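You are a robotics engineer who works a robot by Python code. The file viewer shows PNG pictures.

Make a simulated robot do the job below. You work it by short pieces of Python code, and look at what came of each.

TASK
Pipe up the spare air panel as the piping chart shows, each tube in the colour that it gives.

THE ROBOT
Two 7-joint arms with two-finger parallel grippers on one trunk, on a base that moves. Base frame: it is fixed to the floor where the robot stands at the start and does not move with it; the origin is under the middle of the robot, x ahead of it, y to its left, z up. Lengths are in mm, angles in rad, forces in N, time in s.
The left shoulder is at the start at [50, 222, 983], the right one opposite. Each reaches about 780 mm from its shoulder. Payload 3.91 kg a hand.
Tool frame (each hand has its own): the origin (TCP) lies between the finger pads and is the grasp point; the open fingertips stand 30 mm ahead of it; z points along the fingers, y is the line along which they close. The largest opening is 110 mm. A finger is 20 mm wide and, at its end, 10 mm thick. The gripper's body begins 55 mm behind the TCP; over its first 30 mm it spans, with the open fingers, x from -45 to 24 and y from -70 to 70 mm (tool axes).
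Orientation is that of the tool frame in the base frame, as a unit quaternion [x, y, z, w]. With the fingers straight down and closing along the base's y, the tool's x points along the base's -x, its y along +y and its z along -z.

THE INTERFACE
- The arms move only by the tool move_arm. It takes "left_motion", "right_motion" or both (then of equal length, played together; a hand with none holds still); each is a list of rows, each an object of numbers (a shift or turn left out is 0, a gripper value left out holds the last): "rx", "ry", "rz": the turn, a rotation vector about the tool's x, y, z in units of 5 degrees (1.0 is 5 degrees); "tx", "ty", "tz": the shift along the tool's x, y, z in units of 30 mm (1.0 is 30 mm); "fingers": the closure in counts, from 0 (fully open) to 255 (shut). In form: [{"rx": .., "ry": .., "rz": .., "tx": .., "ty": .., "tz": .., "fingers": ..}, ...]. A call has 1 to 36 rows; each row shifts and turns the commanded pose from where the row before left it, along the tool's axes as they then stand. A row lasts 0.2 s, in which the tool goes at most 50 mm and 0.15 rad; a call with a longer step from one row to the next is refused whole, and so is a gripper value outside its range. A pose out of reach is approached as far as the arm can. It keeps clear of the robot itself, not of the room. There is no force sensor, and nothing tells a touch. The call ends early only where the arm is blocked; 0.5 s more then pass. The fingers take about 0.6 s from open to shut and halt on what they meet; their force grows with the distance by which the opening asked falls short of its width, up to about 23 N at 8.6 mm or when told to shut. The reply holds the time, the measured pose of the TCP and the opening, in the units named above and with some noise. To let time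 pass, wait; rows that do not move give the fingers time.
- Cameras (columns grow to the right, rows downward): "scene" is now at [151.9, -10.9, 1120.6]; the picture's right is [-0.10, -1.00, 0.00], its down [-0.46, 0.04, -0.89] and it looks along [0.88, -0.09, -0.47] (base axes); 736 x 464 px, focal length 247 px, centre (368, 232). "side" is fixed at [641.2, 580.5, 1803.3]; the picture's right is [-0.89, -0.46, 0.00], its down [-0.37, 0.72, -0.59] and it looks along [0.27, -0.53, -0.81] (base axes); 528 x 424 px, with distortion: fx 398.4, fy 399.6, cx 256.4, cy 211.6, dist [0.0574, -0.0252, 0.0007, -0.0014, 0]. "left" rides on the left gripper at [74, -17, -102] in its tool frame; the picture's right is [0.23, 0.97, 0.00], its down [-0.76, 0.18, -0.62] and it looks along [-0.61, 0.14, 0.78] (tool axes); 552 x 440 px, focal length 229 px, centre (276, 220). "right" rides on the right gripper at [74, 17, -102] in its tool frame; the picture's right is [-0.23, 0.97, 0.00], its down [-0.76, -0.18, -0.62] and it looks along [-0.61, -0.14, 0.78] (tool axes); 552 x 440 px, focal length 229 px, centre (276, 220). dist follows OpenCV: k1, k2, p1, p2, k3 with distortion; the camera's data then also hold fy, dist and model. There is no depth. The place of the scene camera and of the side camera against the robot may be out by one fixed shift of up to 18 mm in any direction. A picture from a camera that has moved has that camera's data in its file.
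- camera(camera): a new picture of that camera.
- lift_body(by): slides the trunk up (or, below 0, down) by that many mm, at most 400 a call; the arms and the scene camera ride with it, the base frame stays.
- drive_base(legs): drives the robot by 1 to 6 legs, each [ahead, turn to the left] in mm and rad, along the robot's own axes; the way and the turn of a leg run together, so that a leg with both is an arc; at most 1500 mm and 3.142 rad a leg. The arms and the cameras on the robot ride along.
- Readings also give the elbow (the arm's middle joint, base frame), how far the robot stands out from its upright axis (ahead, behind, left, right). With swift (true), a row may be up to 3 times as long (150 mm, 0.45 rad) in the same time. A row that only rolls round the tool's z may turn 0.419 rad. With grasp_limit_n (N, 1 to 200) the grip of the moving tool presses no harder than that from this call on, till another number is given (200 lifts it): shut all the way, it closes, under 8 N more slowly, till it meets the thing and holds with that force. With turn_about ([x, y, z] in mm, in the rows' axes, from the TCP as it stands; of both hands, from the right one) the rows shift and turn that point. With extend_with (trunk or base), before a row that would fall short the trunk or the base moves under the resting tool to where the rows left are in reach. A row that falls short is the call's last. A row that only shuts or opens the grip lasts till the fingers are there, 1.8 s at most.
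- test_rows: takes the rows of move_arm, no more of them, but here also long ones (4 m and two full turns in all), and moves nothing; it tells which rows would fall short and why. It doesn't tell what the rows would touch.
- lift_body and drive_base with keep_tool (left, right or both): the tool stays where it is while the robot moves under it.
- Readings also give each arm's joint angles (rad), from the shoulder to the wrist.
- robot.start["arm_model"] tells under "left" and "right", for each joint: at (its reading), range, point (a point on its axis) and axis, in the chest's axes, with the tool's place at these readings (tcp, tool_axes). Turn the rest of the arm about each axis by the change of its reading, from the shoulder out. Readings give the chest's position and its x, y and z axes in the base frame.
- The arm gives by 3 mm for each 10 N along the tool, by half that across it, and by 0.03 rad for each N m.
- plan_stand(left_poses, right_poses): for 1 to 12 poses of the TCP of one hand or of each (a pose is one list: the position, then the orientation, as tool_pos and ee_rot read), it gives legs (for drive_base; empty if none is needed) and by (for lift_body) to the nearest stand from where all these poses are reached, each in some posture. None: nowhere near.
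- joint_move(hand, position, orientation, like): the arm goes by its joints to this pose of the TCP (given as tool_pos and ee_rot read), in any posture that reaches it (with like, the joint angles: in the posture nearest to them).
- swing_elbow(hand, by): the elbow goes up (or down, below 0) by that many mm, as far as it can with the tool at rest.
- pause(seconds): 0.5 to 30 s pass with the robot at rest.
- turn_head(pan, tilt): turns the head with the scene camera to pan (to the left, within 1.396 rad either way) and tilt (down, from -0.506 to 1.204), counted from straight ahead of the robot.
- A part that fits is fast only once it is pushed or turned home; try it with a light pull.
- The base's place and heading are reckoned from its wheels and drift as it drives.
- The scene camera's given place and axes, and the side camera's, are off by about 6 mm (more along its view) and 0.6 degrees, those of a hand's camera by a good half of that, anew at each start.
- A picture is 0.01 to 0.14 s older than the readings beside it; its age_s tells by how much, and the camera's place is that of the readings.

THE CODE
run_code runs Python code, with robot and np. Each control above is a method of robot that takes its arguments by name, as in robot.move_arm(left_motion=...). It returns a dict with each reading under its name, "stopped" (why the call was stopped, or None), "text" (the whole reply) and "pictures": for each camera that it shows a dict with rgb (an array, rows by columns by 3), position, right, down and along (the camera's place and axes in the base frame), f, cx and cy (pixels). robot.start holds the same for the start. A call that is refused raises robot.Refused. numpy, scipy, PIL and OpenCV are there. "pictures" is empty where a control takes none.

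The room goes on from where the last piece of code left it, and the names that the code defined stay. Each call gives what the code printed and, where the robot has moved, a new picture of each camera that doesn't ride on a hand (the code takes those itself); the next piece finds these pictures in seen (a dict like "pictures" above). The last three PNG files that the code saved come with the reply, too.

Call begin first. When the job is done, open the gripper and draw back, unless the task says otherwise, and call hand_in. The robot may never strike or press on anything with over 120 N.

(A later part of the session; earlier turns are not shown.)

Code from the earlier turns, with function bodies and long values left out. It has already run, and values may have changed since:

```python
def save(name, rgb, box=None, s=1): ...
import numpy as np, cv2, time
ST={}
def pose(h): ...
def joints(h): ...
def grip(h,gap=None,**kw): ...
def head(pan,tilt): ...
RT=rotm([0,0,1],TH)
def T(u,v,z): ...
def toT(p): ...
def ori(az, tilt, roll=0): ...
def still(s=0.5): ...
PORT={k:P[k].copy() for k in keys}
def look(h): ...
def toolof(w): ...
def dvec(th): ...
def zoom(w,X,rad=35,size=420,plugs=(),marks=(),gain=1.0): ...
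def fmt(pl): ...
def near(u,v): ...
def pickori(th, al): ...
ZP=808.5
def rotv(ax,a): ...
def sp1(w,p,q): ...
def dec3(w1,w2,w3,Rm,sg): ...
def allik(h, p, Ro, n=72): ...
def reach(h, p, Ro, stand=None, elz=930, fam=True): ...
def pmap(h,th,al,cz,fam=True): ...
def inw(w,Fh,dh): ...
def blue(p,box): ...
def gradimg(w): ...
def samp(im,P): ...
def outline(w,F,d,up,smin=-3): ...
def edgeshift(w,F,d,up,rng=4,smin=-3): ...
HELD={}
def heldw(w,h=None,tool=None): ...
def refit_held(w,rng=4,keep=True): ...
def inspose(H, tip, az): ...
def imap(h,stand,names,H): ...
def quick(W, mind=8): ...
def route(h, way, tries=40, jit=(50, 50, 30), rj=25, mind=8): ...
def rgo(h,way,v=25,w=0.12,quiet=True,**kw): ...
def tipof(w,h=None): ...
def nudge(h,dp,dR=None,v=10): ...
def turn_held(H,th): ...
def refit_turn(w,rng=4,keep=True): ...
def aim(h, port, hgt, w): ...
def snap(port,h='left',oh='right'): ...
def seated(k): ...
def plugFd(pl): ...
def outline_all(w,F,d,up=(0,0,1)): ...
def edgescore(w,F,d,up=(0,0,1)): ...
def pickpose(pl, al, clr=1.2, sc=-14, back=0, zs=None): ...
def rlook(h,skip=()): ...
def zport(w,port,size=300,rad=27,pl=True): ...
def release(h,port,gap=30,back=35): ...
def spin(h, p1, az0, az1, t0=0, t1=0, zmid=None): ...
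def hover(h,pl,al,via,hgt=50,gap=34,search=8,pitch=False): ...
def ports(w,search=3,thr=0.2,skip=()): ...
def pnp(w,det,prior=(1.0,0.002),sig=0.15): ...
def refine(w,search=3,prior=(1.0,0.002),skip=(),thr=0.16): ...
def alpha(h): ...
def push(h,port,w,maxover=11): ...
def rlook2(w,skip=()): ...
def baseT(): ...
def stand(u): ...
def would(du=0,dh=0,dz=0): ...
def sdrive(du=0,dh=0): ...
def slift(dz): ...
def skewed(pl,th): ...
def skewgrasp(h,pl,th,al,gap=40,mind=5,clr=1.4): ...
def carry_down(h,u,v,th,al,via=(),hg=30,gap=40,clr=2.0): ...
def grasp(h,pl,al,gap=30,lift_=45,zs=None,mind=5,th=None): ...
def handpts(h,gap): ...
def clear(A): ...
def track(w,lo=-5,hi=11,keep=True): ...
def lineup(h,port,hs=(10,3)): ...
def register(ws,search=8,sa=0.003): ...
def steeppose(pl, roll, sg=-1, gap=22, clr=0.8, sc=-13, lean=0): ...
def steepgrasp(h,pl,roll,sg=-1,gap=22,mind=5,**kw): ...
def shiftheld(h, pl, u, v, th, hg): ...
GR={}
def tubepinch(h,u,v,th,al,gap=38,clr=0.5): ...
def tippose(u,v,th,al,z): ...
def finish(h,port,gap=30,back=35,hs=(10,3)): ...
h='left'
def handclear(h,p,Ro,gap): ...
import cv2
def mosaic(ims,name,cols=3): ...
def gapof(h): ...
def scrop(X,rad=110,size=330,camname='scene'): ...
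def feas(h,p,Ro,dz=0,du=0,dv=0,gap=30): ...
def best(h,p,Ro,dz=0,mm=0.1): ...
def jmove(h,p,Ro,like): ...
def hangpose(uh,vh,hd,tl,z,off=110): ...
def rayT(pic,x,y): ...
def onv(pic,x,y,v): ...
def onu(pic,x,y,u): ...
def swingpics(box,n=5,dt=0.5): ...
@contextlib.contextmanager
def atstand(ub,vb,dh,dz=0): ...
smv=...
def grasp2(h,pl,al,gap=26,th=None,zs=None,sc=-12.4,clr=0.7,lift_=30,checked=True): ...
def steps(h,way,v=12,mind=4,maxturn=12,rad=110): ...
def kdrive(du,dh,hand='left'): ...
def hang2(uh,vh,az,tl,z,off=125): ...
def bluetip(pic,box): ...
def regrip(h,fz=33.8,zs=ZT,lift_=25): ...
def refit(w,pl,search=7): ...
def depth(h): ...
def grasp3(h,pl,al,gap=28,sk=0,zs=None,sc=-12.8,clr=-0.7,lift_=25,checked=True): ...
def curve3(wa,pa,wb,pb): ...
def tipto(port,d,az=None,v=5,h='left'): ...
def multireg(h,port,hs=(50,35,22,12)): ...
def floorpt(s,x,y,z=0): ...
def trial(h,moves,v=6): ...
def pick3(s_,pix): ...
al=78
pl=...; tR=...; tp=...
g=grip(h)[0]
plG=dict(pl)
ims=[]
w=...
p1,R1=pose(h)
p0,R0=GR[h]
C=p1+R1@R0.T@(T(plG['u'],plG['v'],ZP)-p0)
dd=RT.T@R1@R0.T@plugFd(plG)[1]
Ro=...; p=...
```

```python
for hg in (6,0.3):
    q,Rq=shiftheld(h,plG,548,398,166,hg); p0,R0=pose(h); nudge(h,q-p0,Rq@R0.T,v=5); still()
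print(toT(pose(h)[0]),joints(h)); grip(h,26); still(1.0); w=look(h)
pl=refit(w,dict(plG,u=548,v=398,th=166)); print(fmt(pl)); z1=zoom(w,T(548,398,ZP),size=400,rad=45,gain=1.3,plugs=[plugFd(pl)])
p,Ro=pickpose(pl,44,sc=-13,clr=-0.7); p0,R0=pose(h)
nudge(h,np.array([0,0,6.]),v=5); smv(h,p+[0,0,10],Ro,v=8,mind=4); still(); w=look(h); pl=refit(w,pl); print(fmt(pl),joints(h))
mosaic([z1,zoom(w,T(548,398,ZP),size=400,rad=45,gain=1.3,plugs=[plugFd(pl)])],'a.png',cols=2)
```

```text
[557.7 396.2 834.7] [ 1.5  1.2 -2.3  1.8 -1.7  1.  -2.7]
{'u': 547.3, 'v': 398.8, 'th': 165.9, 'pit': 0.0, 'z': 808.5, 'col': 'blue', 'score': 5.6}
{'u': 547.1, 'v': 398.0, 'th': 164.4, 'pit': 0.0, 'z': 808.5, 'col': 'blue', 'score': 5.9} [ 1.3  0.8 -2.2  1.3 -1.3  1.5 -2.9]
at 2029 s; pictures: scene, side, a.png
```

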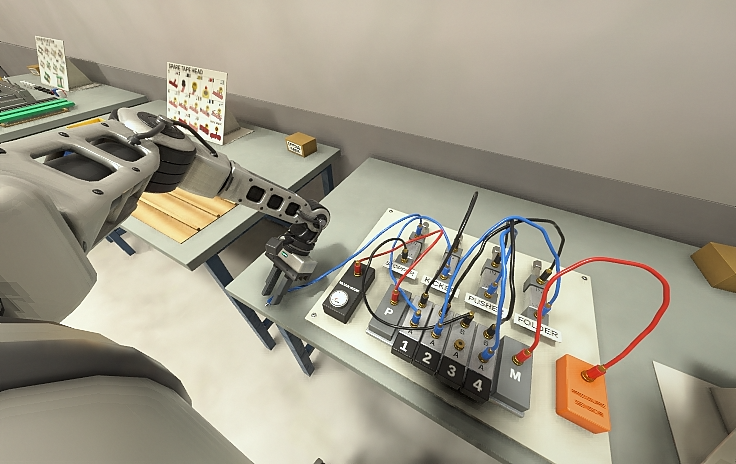

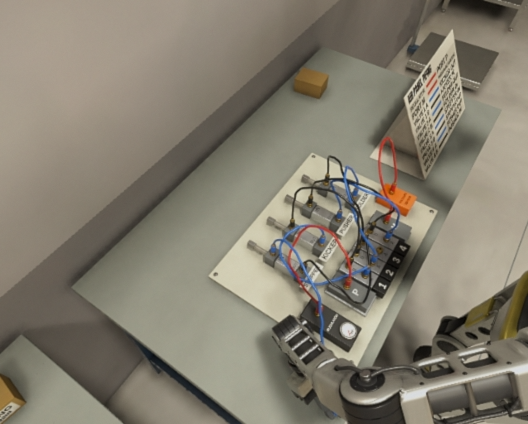

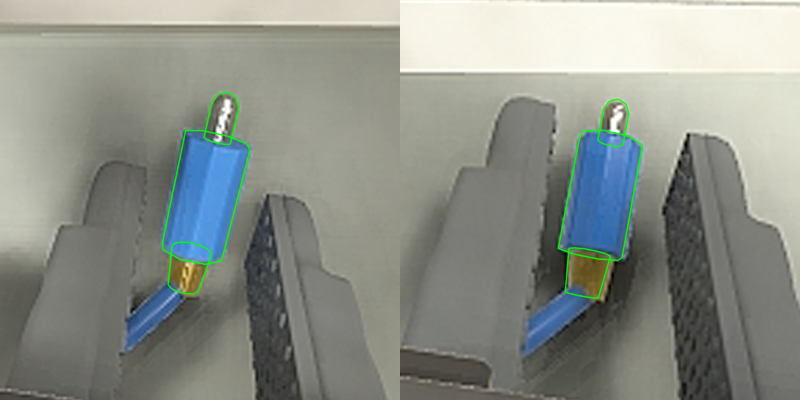

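```python
ims=grasp3(h,pl,44,gap=26,sc=-13,lift_=11); mosaic(ims,'b.png',cols=len(ims)); print(joints(h))
if ST[h+'_finger_gap']>11: trial(h,[([0,-6,3],[0,-2,0]),([2,-4,7],[0,-5,-2]),([4,0,12],[0,-9,-4]),([6,-4,18],[0,-14,-6])])
print(joints(h))
```

```text
it 2 gap 13.9 tcp z 828.2 want 828.8 F [ 5.1  0.2 33.6] shift [-0.3  0.2] q 5.3 depth 8.4
lift 6 gap 13.9 turn -0.5 dy 0.0 q 5.4 alpha 44.0
lift 5 gap 13.9 turn -0.5 dy 0.0 q 5.8 alpha 44.0
[ 1.3  0.8 -2.2  1.3 -1.3  1.5 -2.9]
[0, -6, 3] [0, -2, 0] turn -0.5 dy 0.0 q 5.4 alpha 44.0 gap 13.9
[2, -4, 7] [0, -5, -2] turn -1.2 dy 0.0 q 4.9 alpha 44.0 gap 13.9
[4, 0, 12] [0, -9, -4] turn -3.5 dy 0.0 q 3.7 alpha 44.0 gap 13.9
[6, -4, 18] [0, -14, -6] turn -4.2 dy 0.3 q 3.2 alpha 44.0 gap 13.9
[ 1.4  1.  -2.2  1.6 -1.6  1.4 -2.8]
at 2041 s; pictures: scene, side, b.png, a.png
```

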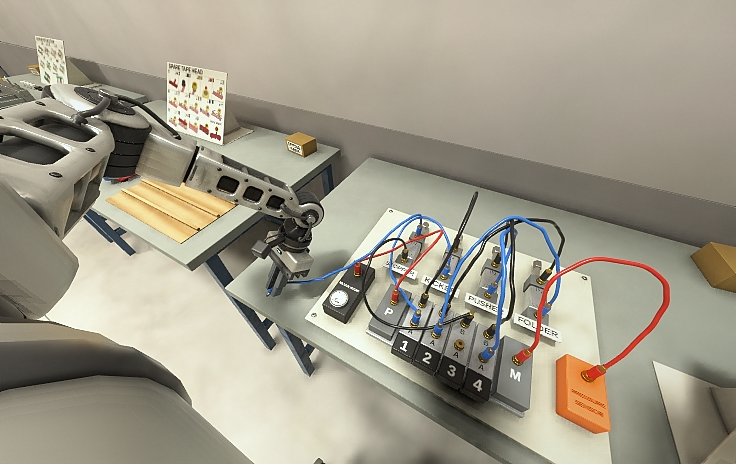

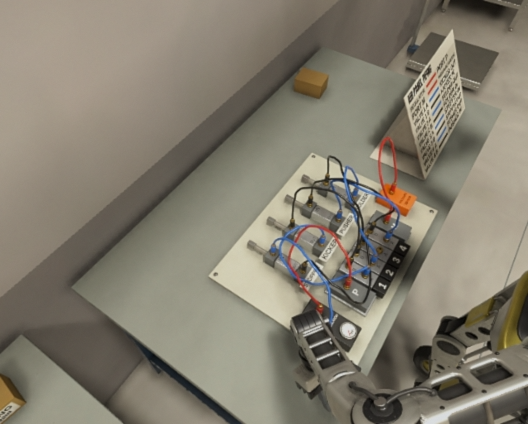

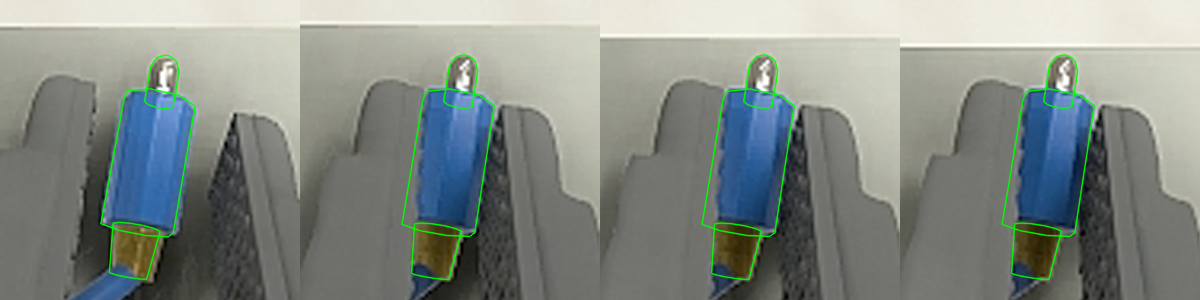

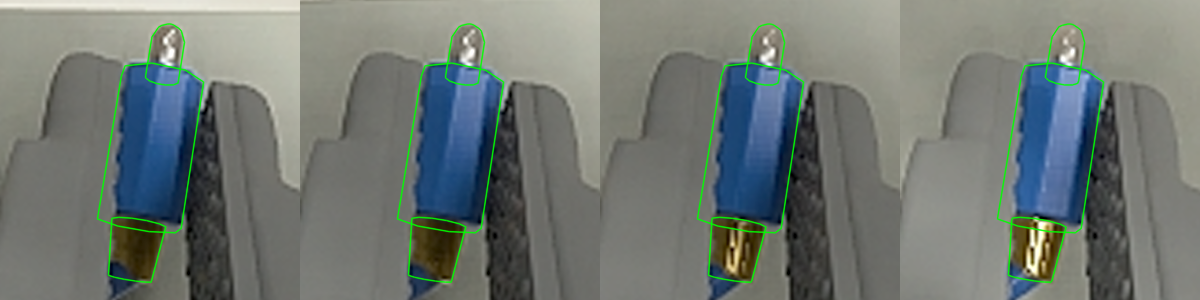

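```python
way=[(T(575,380,890),ori(-22,-24)),(T(590,360,940),ori(-24,-14)),(T(600,330,1000),ori(-24,-6)),(T(595,275,1055),ori(-18,-2))]
for p,Ro in way: print(feas(h,p,Ro),handclear(h,p,Ro,14))
steps(h,way,v=6,rad=330); print(joints(h))
```

```text
m0.20 D395 panel 59 j7 -2.8 (np.float64(59.3), [-45.0, -72.0, -55.0, 0.0], [607.0, 289.0, 922.0])
m0.23 D355 plugs 99 j7 -2.8 (np.float64(99.7), [-45.0, -72.0, -55.0, 0.0], [613.0, 271.0, 982.0])
m0.31 D322 plugs 154 j7 -2.7 (np.float64(154.8), [-45.0, -36.0, -55.0, 0.0], [631.0, 277.0, 1050.0])
m0.29 D294 plugs 208 j7 -2.4 (np.float64(208.3), [-45.0, 0.0, -55.0, 0.0], [640.0, 261.0, 1108.0])
[574. 380. 891.] turn -1.2 dy 0.0 q 5.2 alpha 44.0 gap 13.9
[592. 360. 940.] turn -1.2 dy 0.0 q 6.4 alpha 44.0 gap 13.9
[ 599.  331. 1000.] turn -2.8 dy 0.0 q 4.2 alpha 44.0 gap 13.9
[ 595.  274. 1055.] turn -0.5 dy -0.3 q 5.1 alpha 44.0 gap 13.9
[ 1.9  1.2 -1.9  2.2 -1.5  1.5 -2.4]
at 2053 s; pictures: scene, side, a.png
```

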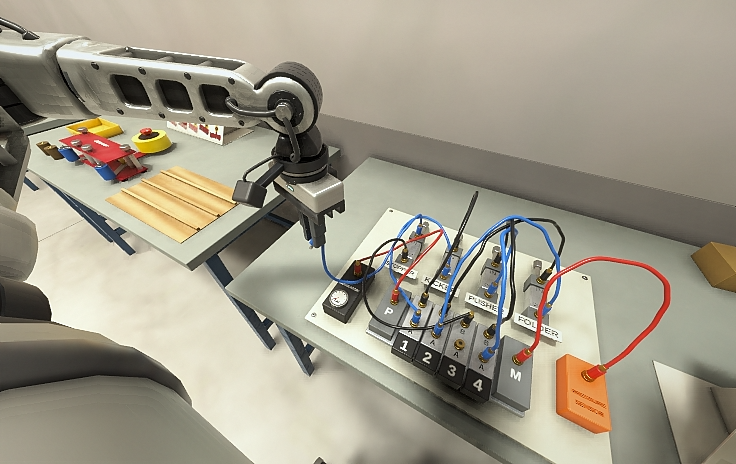

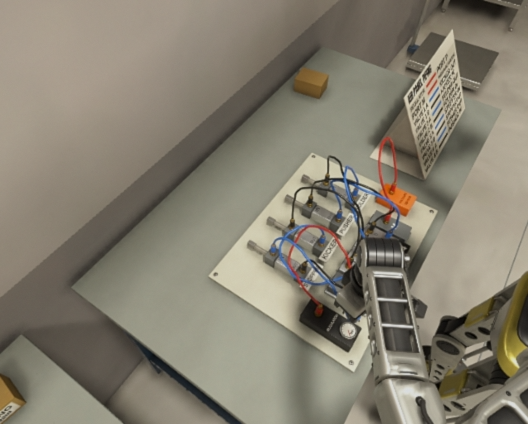

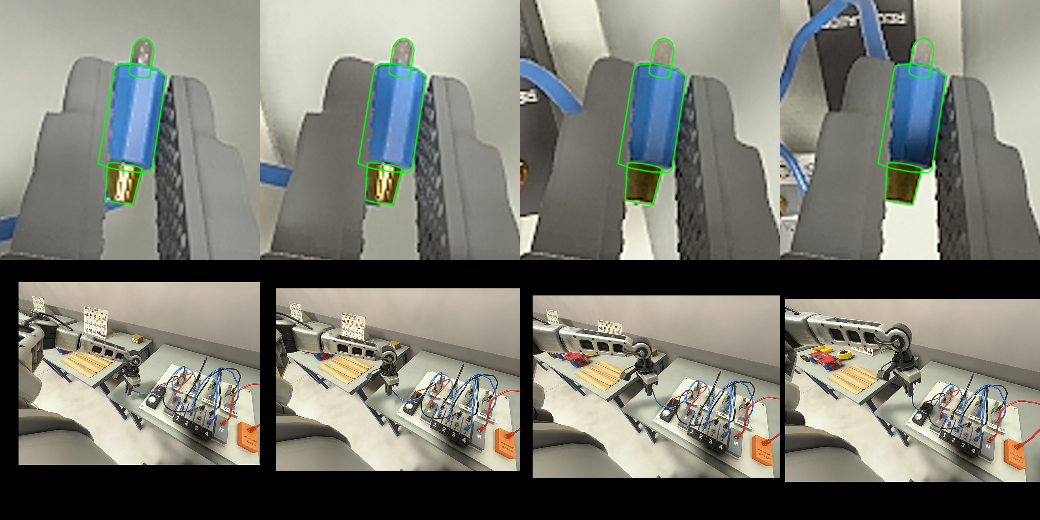

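```python
head(0.35,0.55)
def ferr(): 
    p,Ro=pose(h); return p+Ro@(HELD[h]['F']-36*HELD[h]['d'])
def chord():
    d=toT(ferr()-PORT['STOP_IN']-[0,0,36]); return 'chord %.0f elev %.0f az %.0f'%(np.linalg.norm(d),np.degrees(np.arctan2(d[2],np.hypot(*d[:2]))),np.degrees(np.arctan2(d[1],d[0])))
print(chord())
way=[(T(595,260,1120),ori(-18,-8)),(T(595,245,1175),ori(-18,-14)),(T(597,235,1210),ori(-16,-18))]
for p,Ro in way: print(feas(h,p,Ro))
steps(h,way,v=6,rad=260); print(chord(),joints(h))
```

```text
chord 306 elev 28 az 155
m0.38 D318 plugs 266 j7 -2.4
m0.35 D351 plugs 315 j7 -2.5
m0.29 D377 plugs 346 j7 -2.5
[ 597.  260. 1121.] turn -0.5 dy 0.0 q 5.6 alpha 44.0 gap 13.9
[ 593.  246. 1174.] turn -1.2 dy 0.0 q 5.3 alpha 44.0 gap 13.9
[ 597.  234. 1210.] turn 4.8 dy 0.3 q 5.0 alpha 44.0 gap 13.9
chord 390 elev 49 az 163 [ 2.1  0.9 -1.8  1.9 -0.9  1.9 -2.3]
at 2063 s; pictures: scene, side, a.png
```

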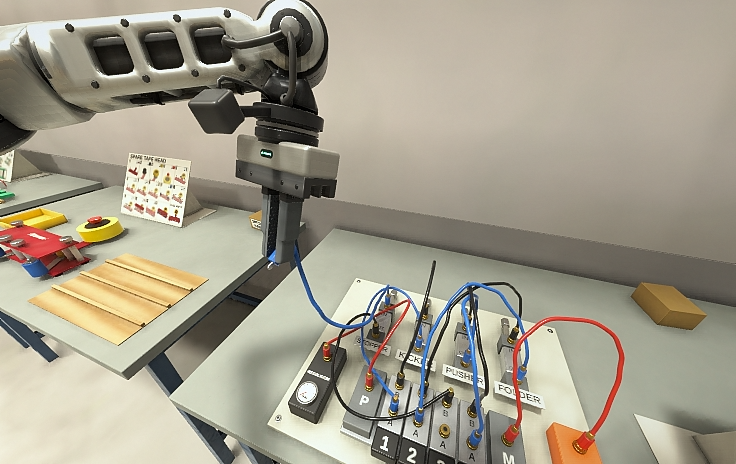

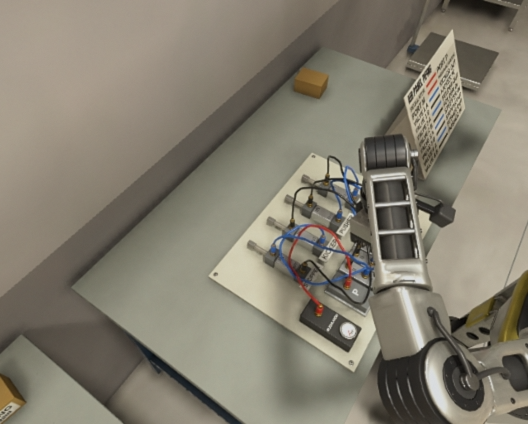

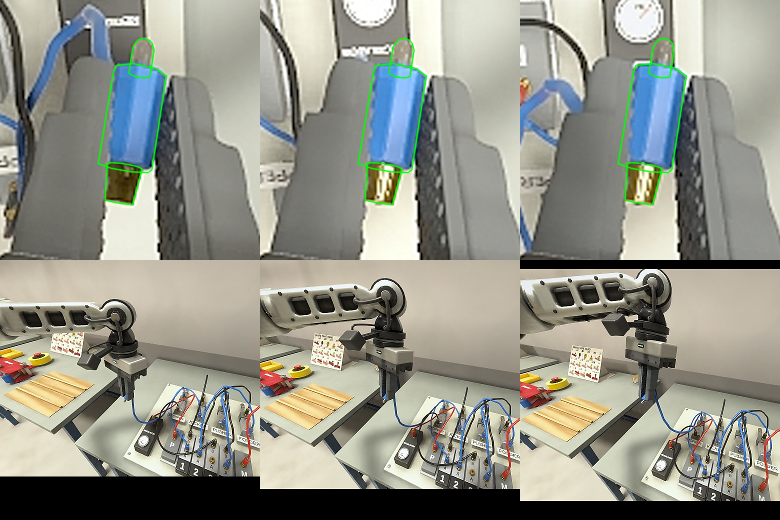

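```python
s=robot.camera(camera='scene')['pictures']['scene']; s2=robot.camera(camera='side')['pictures']['side']
mosaic([zoom(s,T(760,170,930),size=700,rad=150,gain=1.1),zoom(s2,T(760,170,930),size=700,rad=170,gain=1.1)],'a.png',cols=2)
w=look(h); save('b.png',w['rgb'])
```

```text
at 2063 s; pictures: a.png, b.png
```

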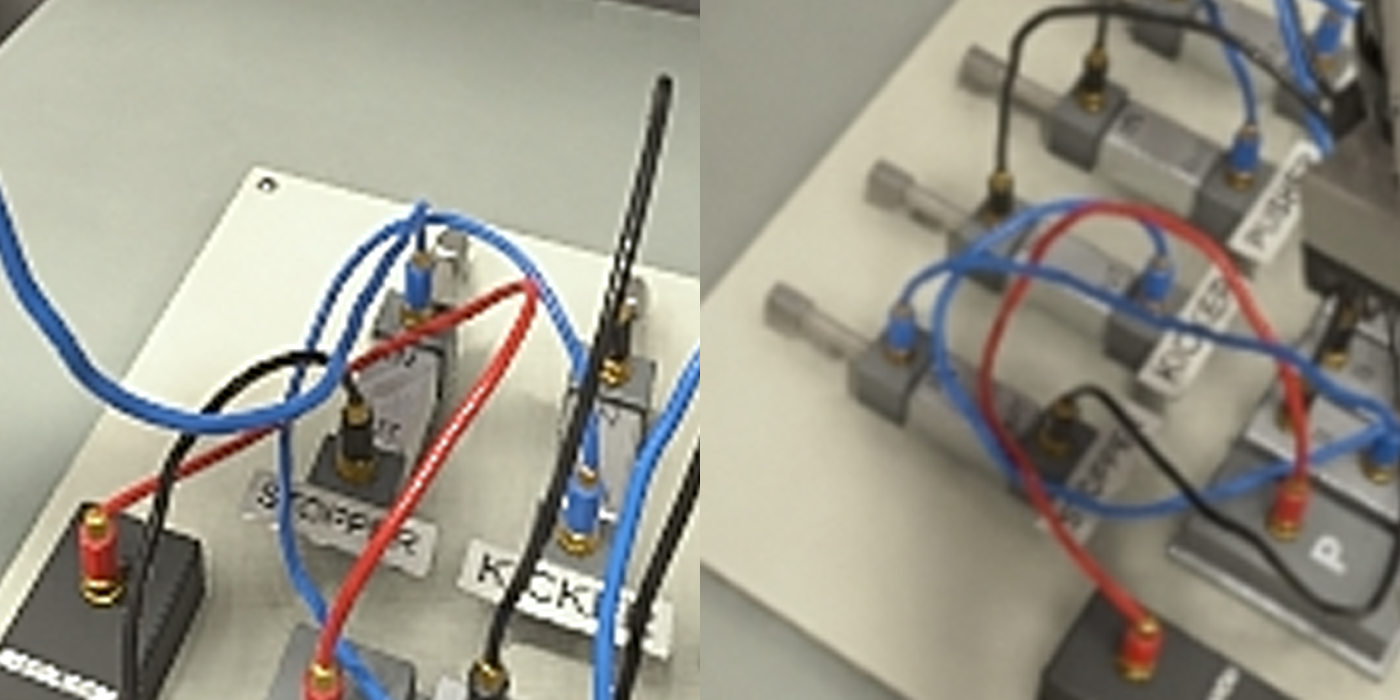

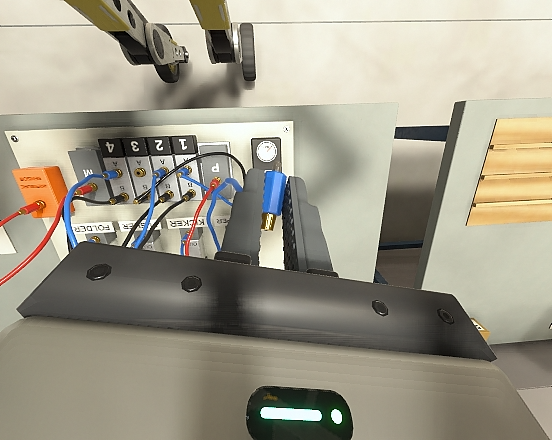

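```python
def at_arc(ch,el,az,Ro):
    e,a=np.radians(el),np.radians(az); P=PORT['STOP_IN']+[0,0,36]+RT@(ch*np.array([np.cos(e)*np.cos(a),np.cos(e)*np.sin(a),np.sin(e)]))
    return P-Ro@(HELD[h]['F']-36*HELD[h]['d']),Ro
head(0.25,0.3)
way=[at_arc(400,58,163,ori(-12,-18)),at_arc(412,66,163,ori(-8,-18)),at_arc(424,70,165,ori(-5,-18))]
for p,Ro in way: print(toT(p).round(0),feas(h,p,Ro))
steps(h,way,v=6,rad=330); print(chord(),joints(h))
```

```text
[ 638.  219. 1254.] m0.25 D434 plugs 390 j7 -2.6
[ 681.  205. 1291.] m0.17 D490 plugs 427 j7 -2.7
[ 701.  192. 1313.] m0.10 D519 panel 441 j7 -2.7
[ 640.  219. 1254.] turn -3.5 dy 0.3 q 4.6 alpha 44.0 gap 13.9
[ 681.  205. 1294.] turn -1.2 dy 0.0 q 5.6 alpha 44.0 gap 13.9
[ 700.  192. 1313.] turn -1.2 dy 0.0 q 5.7 alpha 44.0 gap 13.9
chord 424 elev 70 az 165 [ 2.3  0.4 -2.1  1.1 -0.7  2.  -2.5]
at 2072 s; pictures: scene, side, a.png
```

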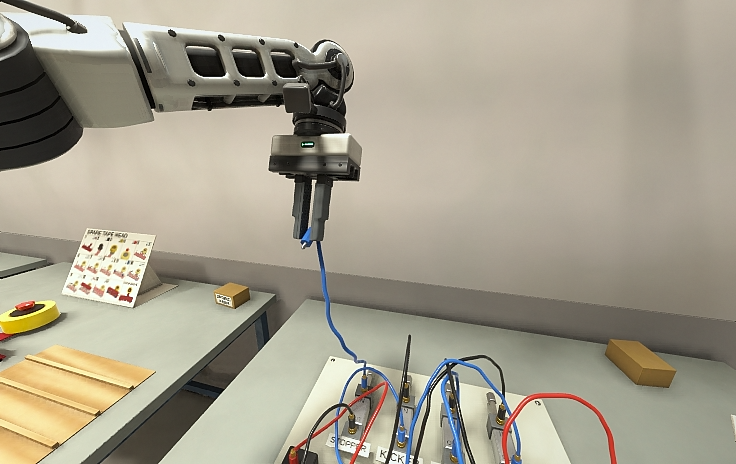

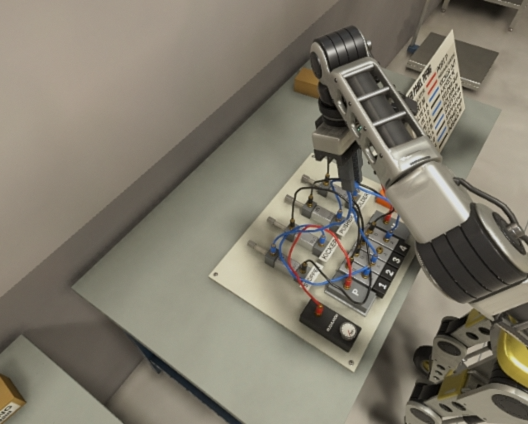

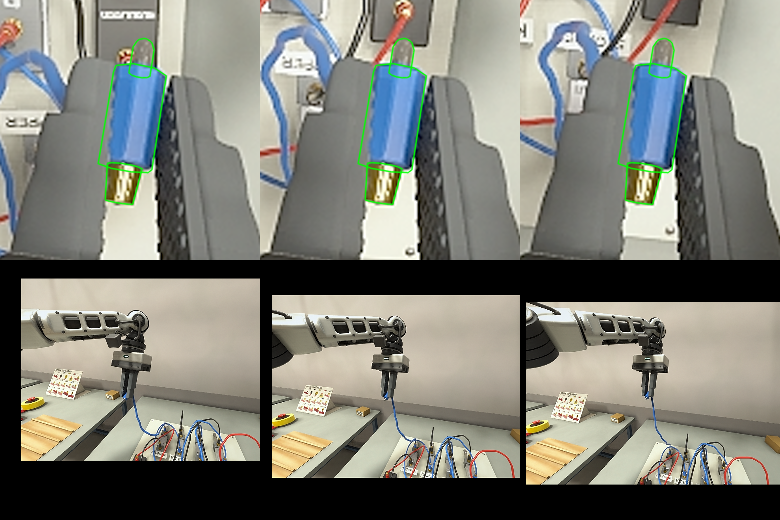

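```python
ims=[]
for ch,el in [(432,71),(439,72)]:
    p,Ro=at_arc(ch,el,167,ori(-3,-16)); print(feas(h,p,Ro))
    p0,R0=pose(h); nudge(h,p-p0,Ro@R0.T,v=3); still(0.7); w=look(h); print(chord(),track(w,keep=False),ST[h+'_finger_gap'])
    s=robot.camera(camera='scene')['pictures']['scene']; s2=robot.camera(camera='side')['pictures']['side']
    ims+=[zoom(s,T(800,170,1060),size=450,rad=230,gain=1.1),zoom(s2,T(800,170,1020),size=450,rad=200,gain=1.1)]
mosaic(ims,'a.png',cols=4)
```

```text
m0.10 D523 panel 441 j7 -2.7
chord 431 elev 71 az 167 turn -1.2 dy 0.0 q 5.9 alpha 44.0 13.9
m0.07 D532 panel 443 j7 -2.7
chord 439 elev 72 az 167 turn -1.2 dy 0.0 q 5.9 alpha 44.0 13.9
at 2076 s; pictures: scene, side, a.png
```

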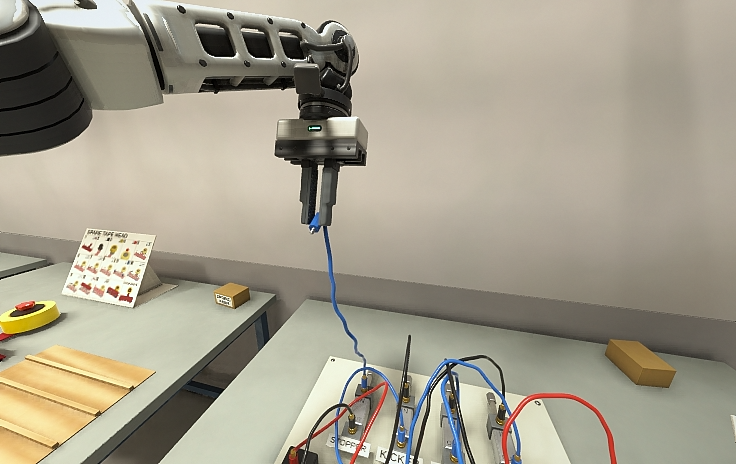

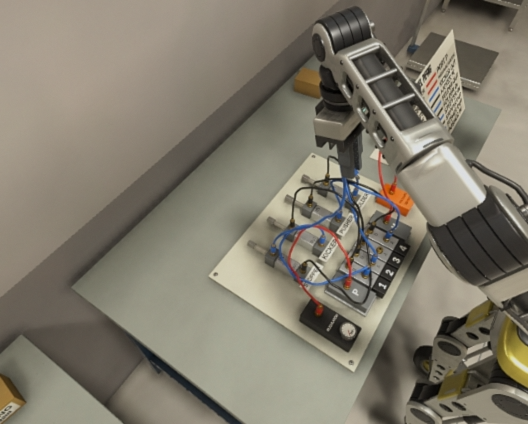

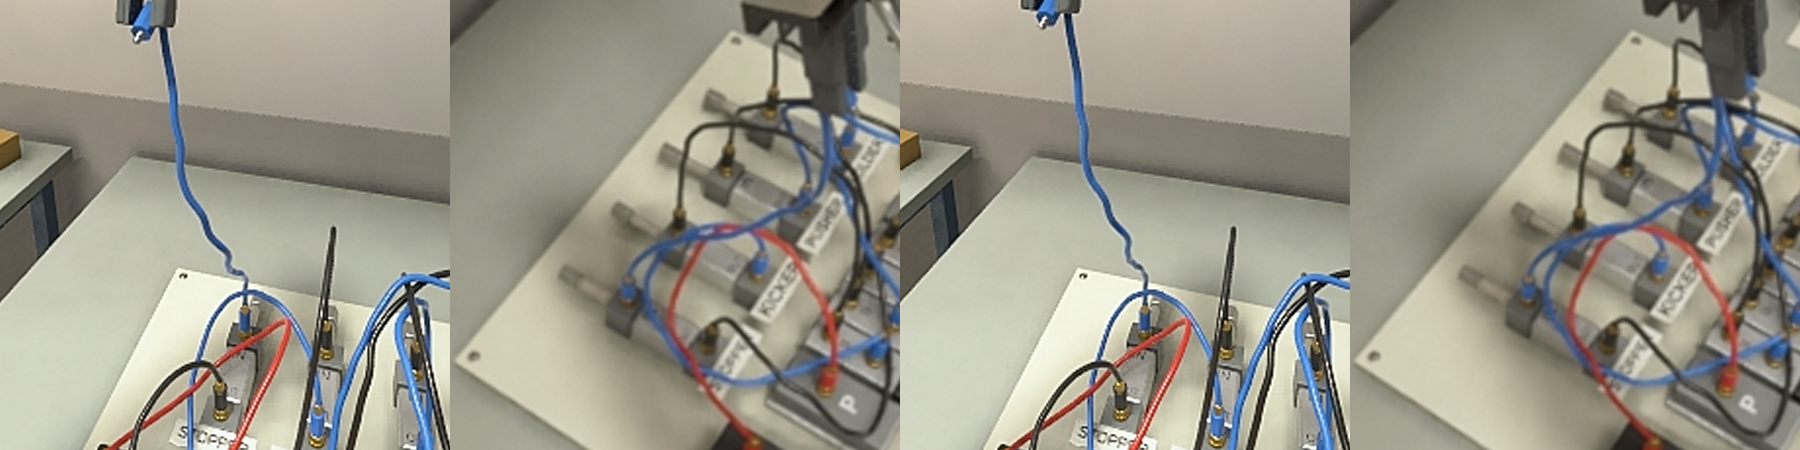

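```python
head(0.15,0.45)
way=[at_arc(438,68,195,ori(0,-14)),at_arc(440,60,214,ori(5,-10)),at_arc(442,50,216,ori(8,-5))]
for p,Ro in way: print(toT(p).round(0),feas(h,p,Ro))
steps(h,way,v=6,rad=330); print(chord(),joints(h))
```

```text
[ 681.  111. 1320.] m0.19 D513 panel 444 j7 -2.4
[ 657.   29. 1293.] m0.36 D500 chart 411 j7 -2.2
[ 609.  -16. 1249.] m0.50 D457 chart 348 j7 -1.7
[ 680.  110. 1318.] turn -2.8 dy 0.3 q 4.6 alpha 44.0 gap 13.9
[ 656.   28. 1296.] turn 6.2 dy 0.3 q 4.8 alpha 44.0 gap 13.9
[ 610.  -14. 1247.] turn 0.2 dy 0.3 q 5.1 alpha 44.0 gap 13.9
chord 439 elev 50 az -144 [ 2.5  0.1 -2.1  1.5 -0.5  1.4 -1.9]
at 2088 s; pictures: scene, side, a.png
```

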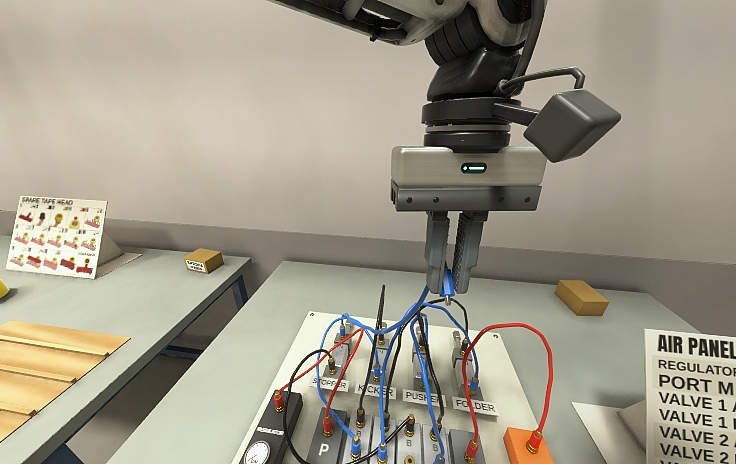

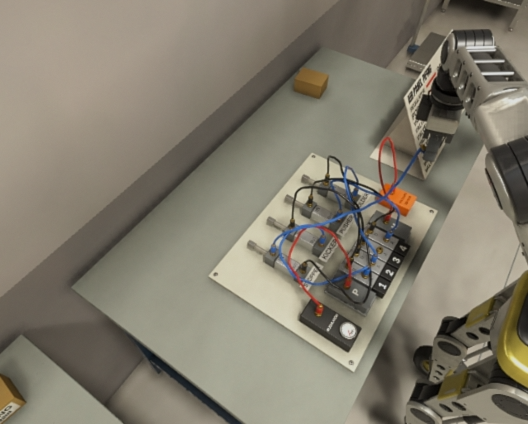

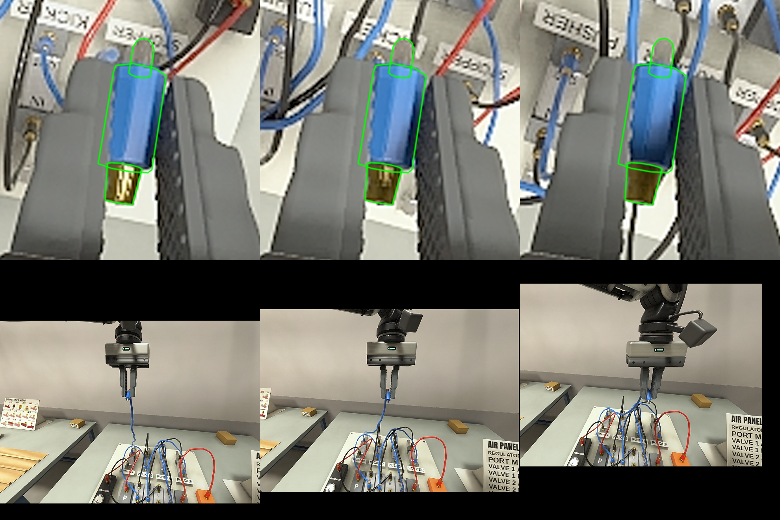

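```python
print(feas(h,*pose(h),du=-70)); kdrive(-70,0); head(0.0,0.7)
way=[at_arc(438,41,215,ori(8,2)),at_arc(425,32,215,ori(8,12)),at_arc(395,25,215,ori(8,24))]
for p,Ro in way: print(toT(p).round(0),feas(h,p,Ro))
steps(h,way,v=6,rad=260); print(chord(),joints(h))
```

```text
m0.42 D507 chart 349 j7 -1.9
None stand [171.094, 47.17, -0.015] [ 611.  -16. 1248.] 13.9
[ 567.  -39. 1196.] m0.46 D457 chart 297 j7 -1.6
[ 541.  -56. 1130.] m0.40 D417 chart 257 j7 -1.3
[ 543.  -55. 1067.] m0.36 D391 plugs 232 j7 -1.1
[ 566.  -42. 1198.] turn -2.0 dy -0.3 q 5.4 alpha 44.0 gap 13.9
[ 542.  -54. 1128.] turn -2.0 dy 0.3 q 6.0 alpha 44.0 gap 13.9
[ 544.  -56. 1068.] turn -2.8 dy 0.3 q 5.8 alpha 44.0 gap 13.9
chord 395 elev 25 az -145 [ 2.3 -0.2 -2.1  1.8 -1.4  1.  -1.1]
at 2102 s; pictures: scene, side, a.png
```

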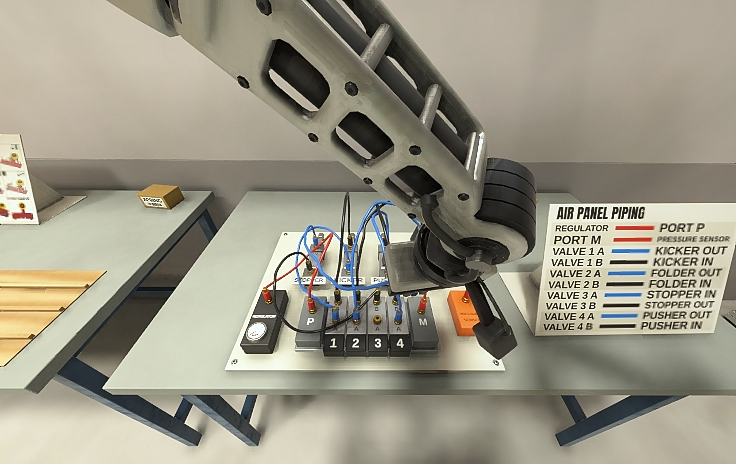

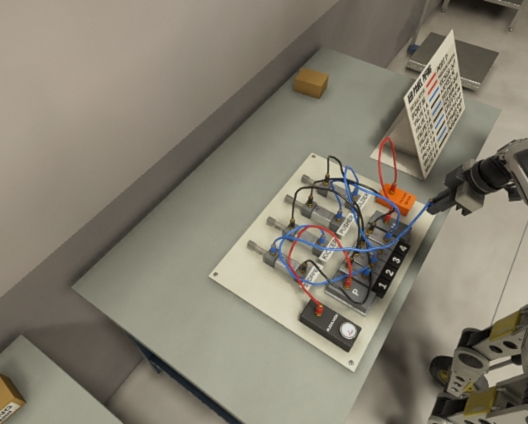

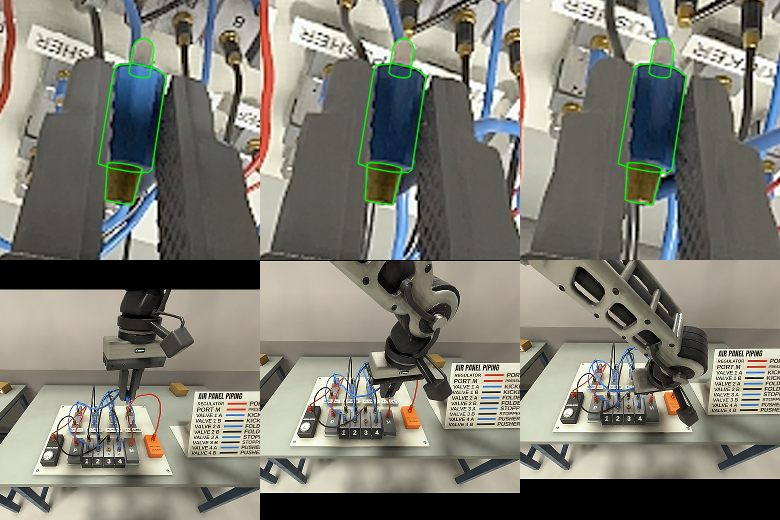

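```python
s=robot.camera(camera='scene')['pictures']['scene']; s2=robot.camera(camera='side')['pictures']['side']
mosaic([zoom(s,T(680,50,950),size=700,rad=170,gain=1.1),zoom(s2,T(700,50,950),size=700,rad=210,gain=1.1)],'a.png',cols=2)
w=look(h); save('b.png',w['rgb'])
```

```text
at 2102 s; pictures: a.png, b.png
```

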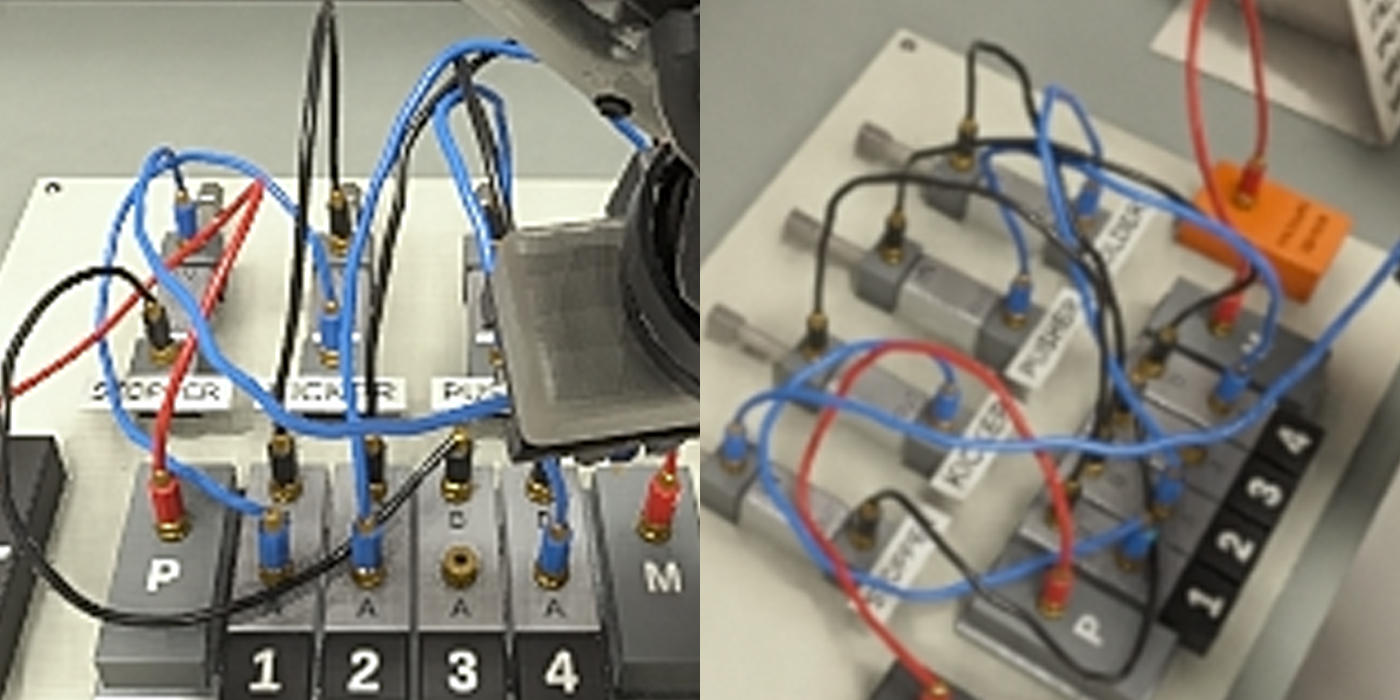

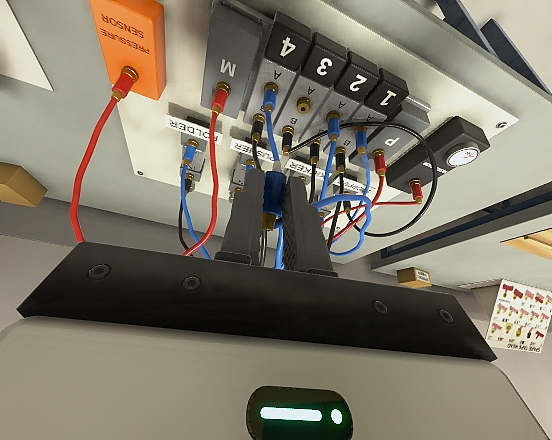

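```python
way=[inspose(HELD[h],PORT['3A']+RT@[-40,-30,120],8),inspose(HELD[h],PORT['3A']+RT@[-12,-10,70],8)]
for p,Ro in way: print(toT(p).round(0),feas(h,p,Ro))
steps(h,way,v=6,rad=260); print(chord(),joints(h))
w=look(h); register([w],search=12,sa=0.01); w=rlook(h); print(list(w['det'].keys()),toT(tipof(w)-PORT['3A']))
save('b.png',w['rgb']); save('c.png',zport(w,'3A'))
```

```text
[ 558.  -43. 1023.] m0.29 D375 plugs 176 j7 -0.9
[586. -23. 973.] m0.37 D388 plugs 118 j7 -1.0
[ 557.  -42. 1022.] turn -0.5 dy -0.3 q 5.5 alpha 44.0 gap 13.9
[586. -23. 975.] turn -0.5 dy 0.0 q 4.9 alpha 44.0 gap 13.9
chord 317 elev 15 az -145 [ 1.8 -0.2 -2.2  1.8 -2.2  1.4 -0.8]
panel [616.4  12.6 865.3] ang -0.1537 n [1] res 0.00
['3A'] [ -9.6 -10.4  71.8]
at 2108 s; pictures: scene, side, a.png, b.png, c.png
```

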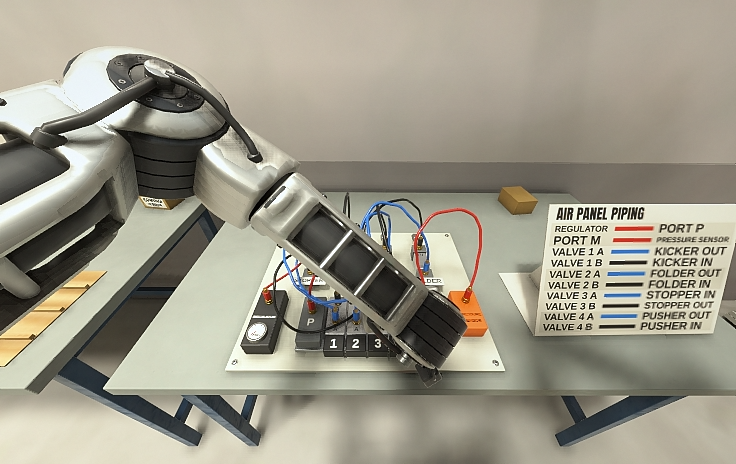

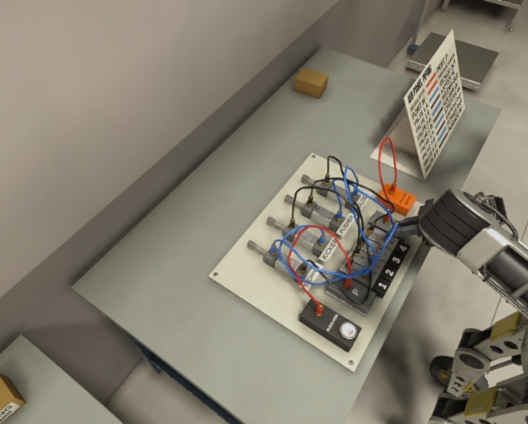

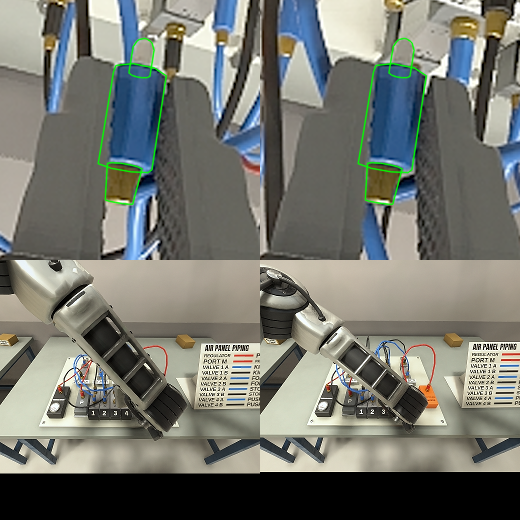

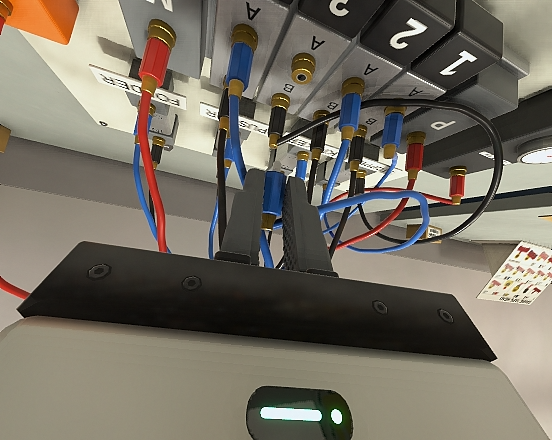

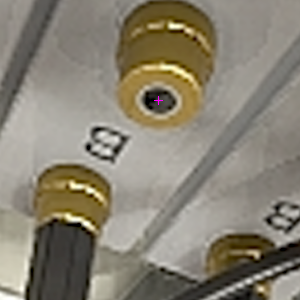

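```python
aim(h,'3A',50,rlook(h)); still(); multireg(h,'3A'); print(toT(PORT['3A']))
w=rlook(h); mosaic([zport(w,'3A'),zoom(w,heldw(w)[0]-13*heldw(w)[1],size=300,rad=26,gain=1.5,plugs=[heldw(w)])],'a.png',cols=2); save('b.png',w['rgb']); print(toT(tipof(w)-PORT['3A']),ST[h+'_finger_gap'])
```

```text
panel [614.2  12.6 865.3] ang -0.1537 n [1, 1, 1, 1] res 0.35
panel [614.2  12.6 865.3] ang -0.1537 n [1, 1, 1, 1] res 0.35
['turn -2.0 dy 0.0 q', 'turn -0.5 dy 0.0 q', 'turn -4.2 dy 0.0 q', 'turn -0.5 dy 0.0 q']
[613.6  -9.8 865.3]
[ 1.9  1.7 11.1] 13.9
at 2113 s; pictures: scene, side, a.png, b.png
```

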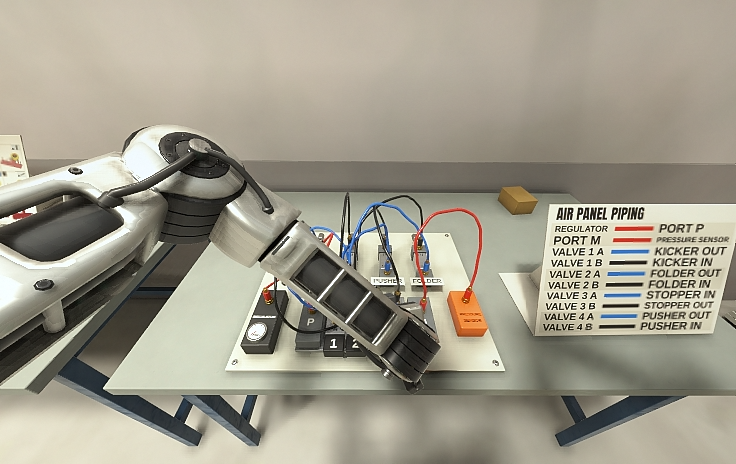

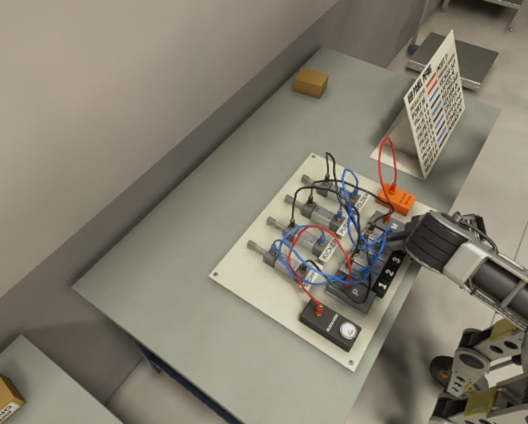

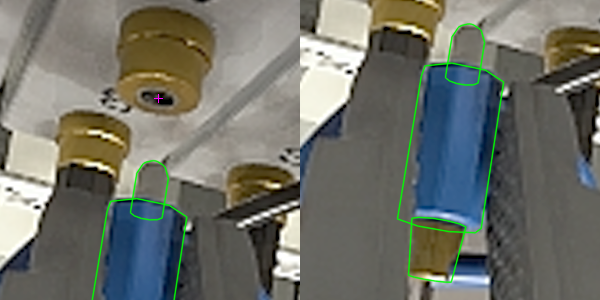

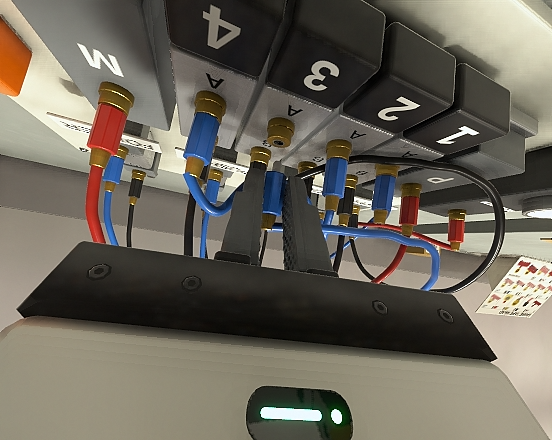

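```python
ok=finish(h,'3A',gap=24)
```

```text
hover [0.8 0.3 9.3] seen turn -0.5 dy 0.0 q 5.7 alpha 44.0 ports 1 True pnp [-0.  -0.3 -0.2]
hover [0.3 0.1 3. ] seen turn -2.0 dy 0.0 q 6.4 alpha 44.0 ports 1 True pnp [-0.1 -0.  -0.3]
-6 [ 0.5  0.1 -2.7] 0 | -11 [ 1.4  0.7 -5.9] 0 | -15 [  1.    0.  -10.1] 0 | press [  0.4   0.3 -10.2] 0 | pull [ 0.5  0.4 -9.8] 0 | gap 13.9
OK
at 2127 s; pictures: scene, side, a.png
```

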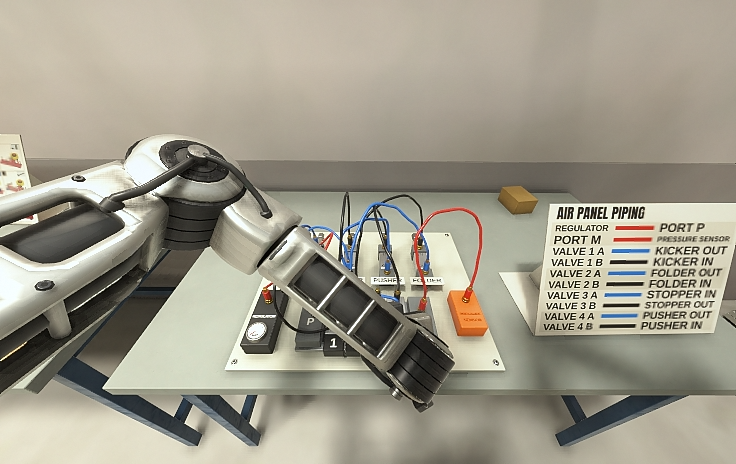

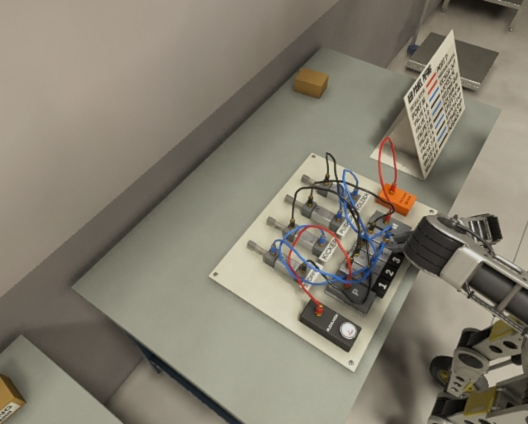

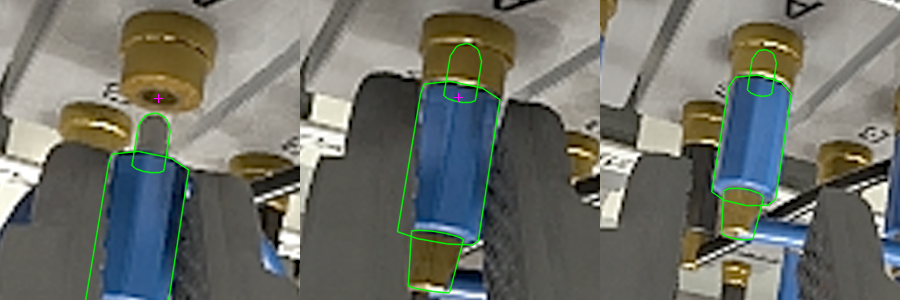

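```python
p,Ro=pose(h); print(toT(p))
rgo(h,[(p+RT@[-35,0,25],Ro,0)],v=10); grip(h,60); still(); w1=look(h); save('b.png',w1['rgb'])
def sheet(w,keys,name,rad=28):
    ims=[]
    for k in keys:
        im=zoom(w,PORT[k]+[0,0,12],size=300,rad=rad,gain=1.25,plugs=[seated(k)]); im=np.ascontiguousarray(im[::-1,::-1]); cv2.putText(im,k,(4,22),cv2.FONT_HERSHEY_SIMPLEX,0.7,(255,0,255),2); ims.append(im)
    mosaic(ims,name,cols=min(4,len(ims)))
import cv2
sheet(w1,['P','1A','2A','3A','4A','M','3B','4B'],'a.png')
```

```text
[569.7 -17.2 923. ]
at 2129 s; pictures: scene, side, b.png, a.png
```

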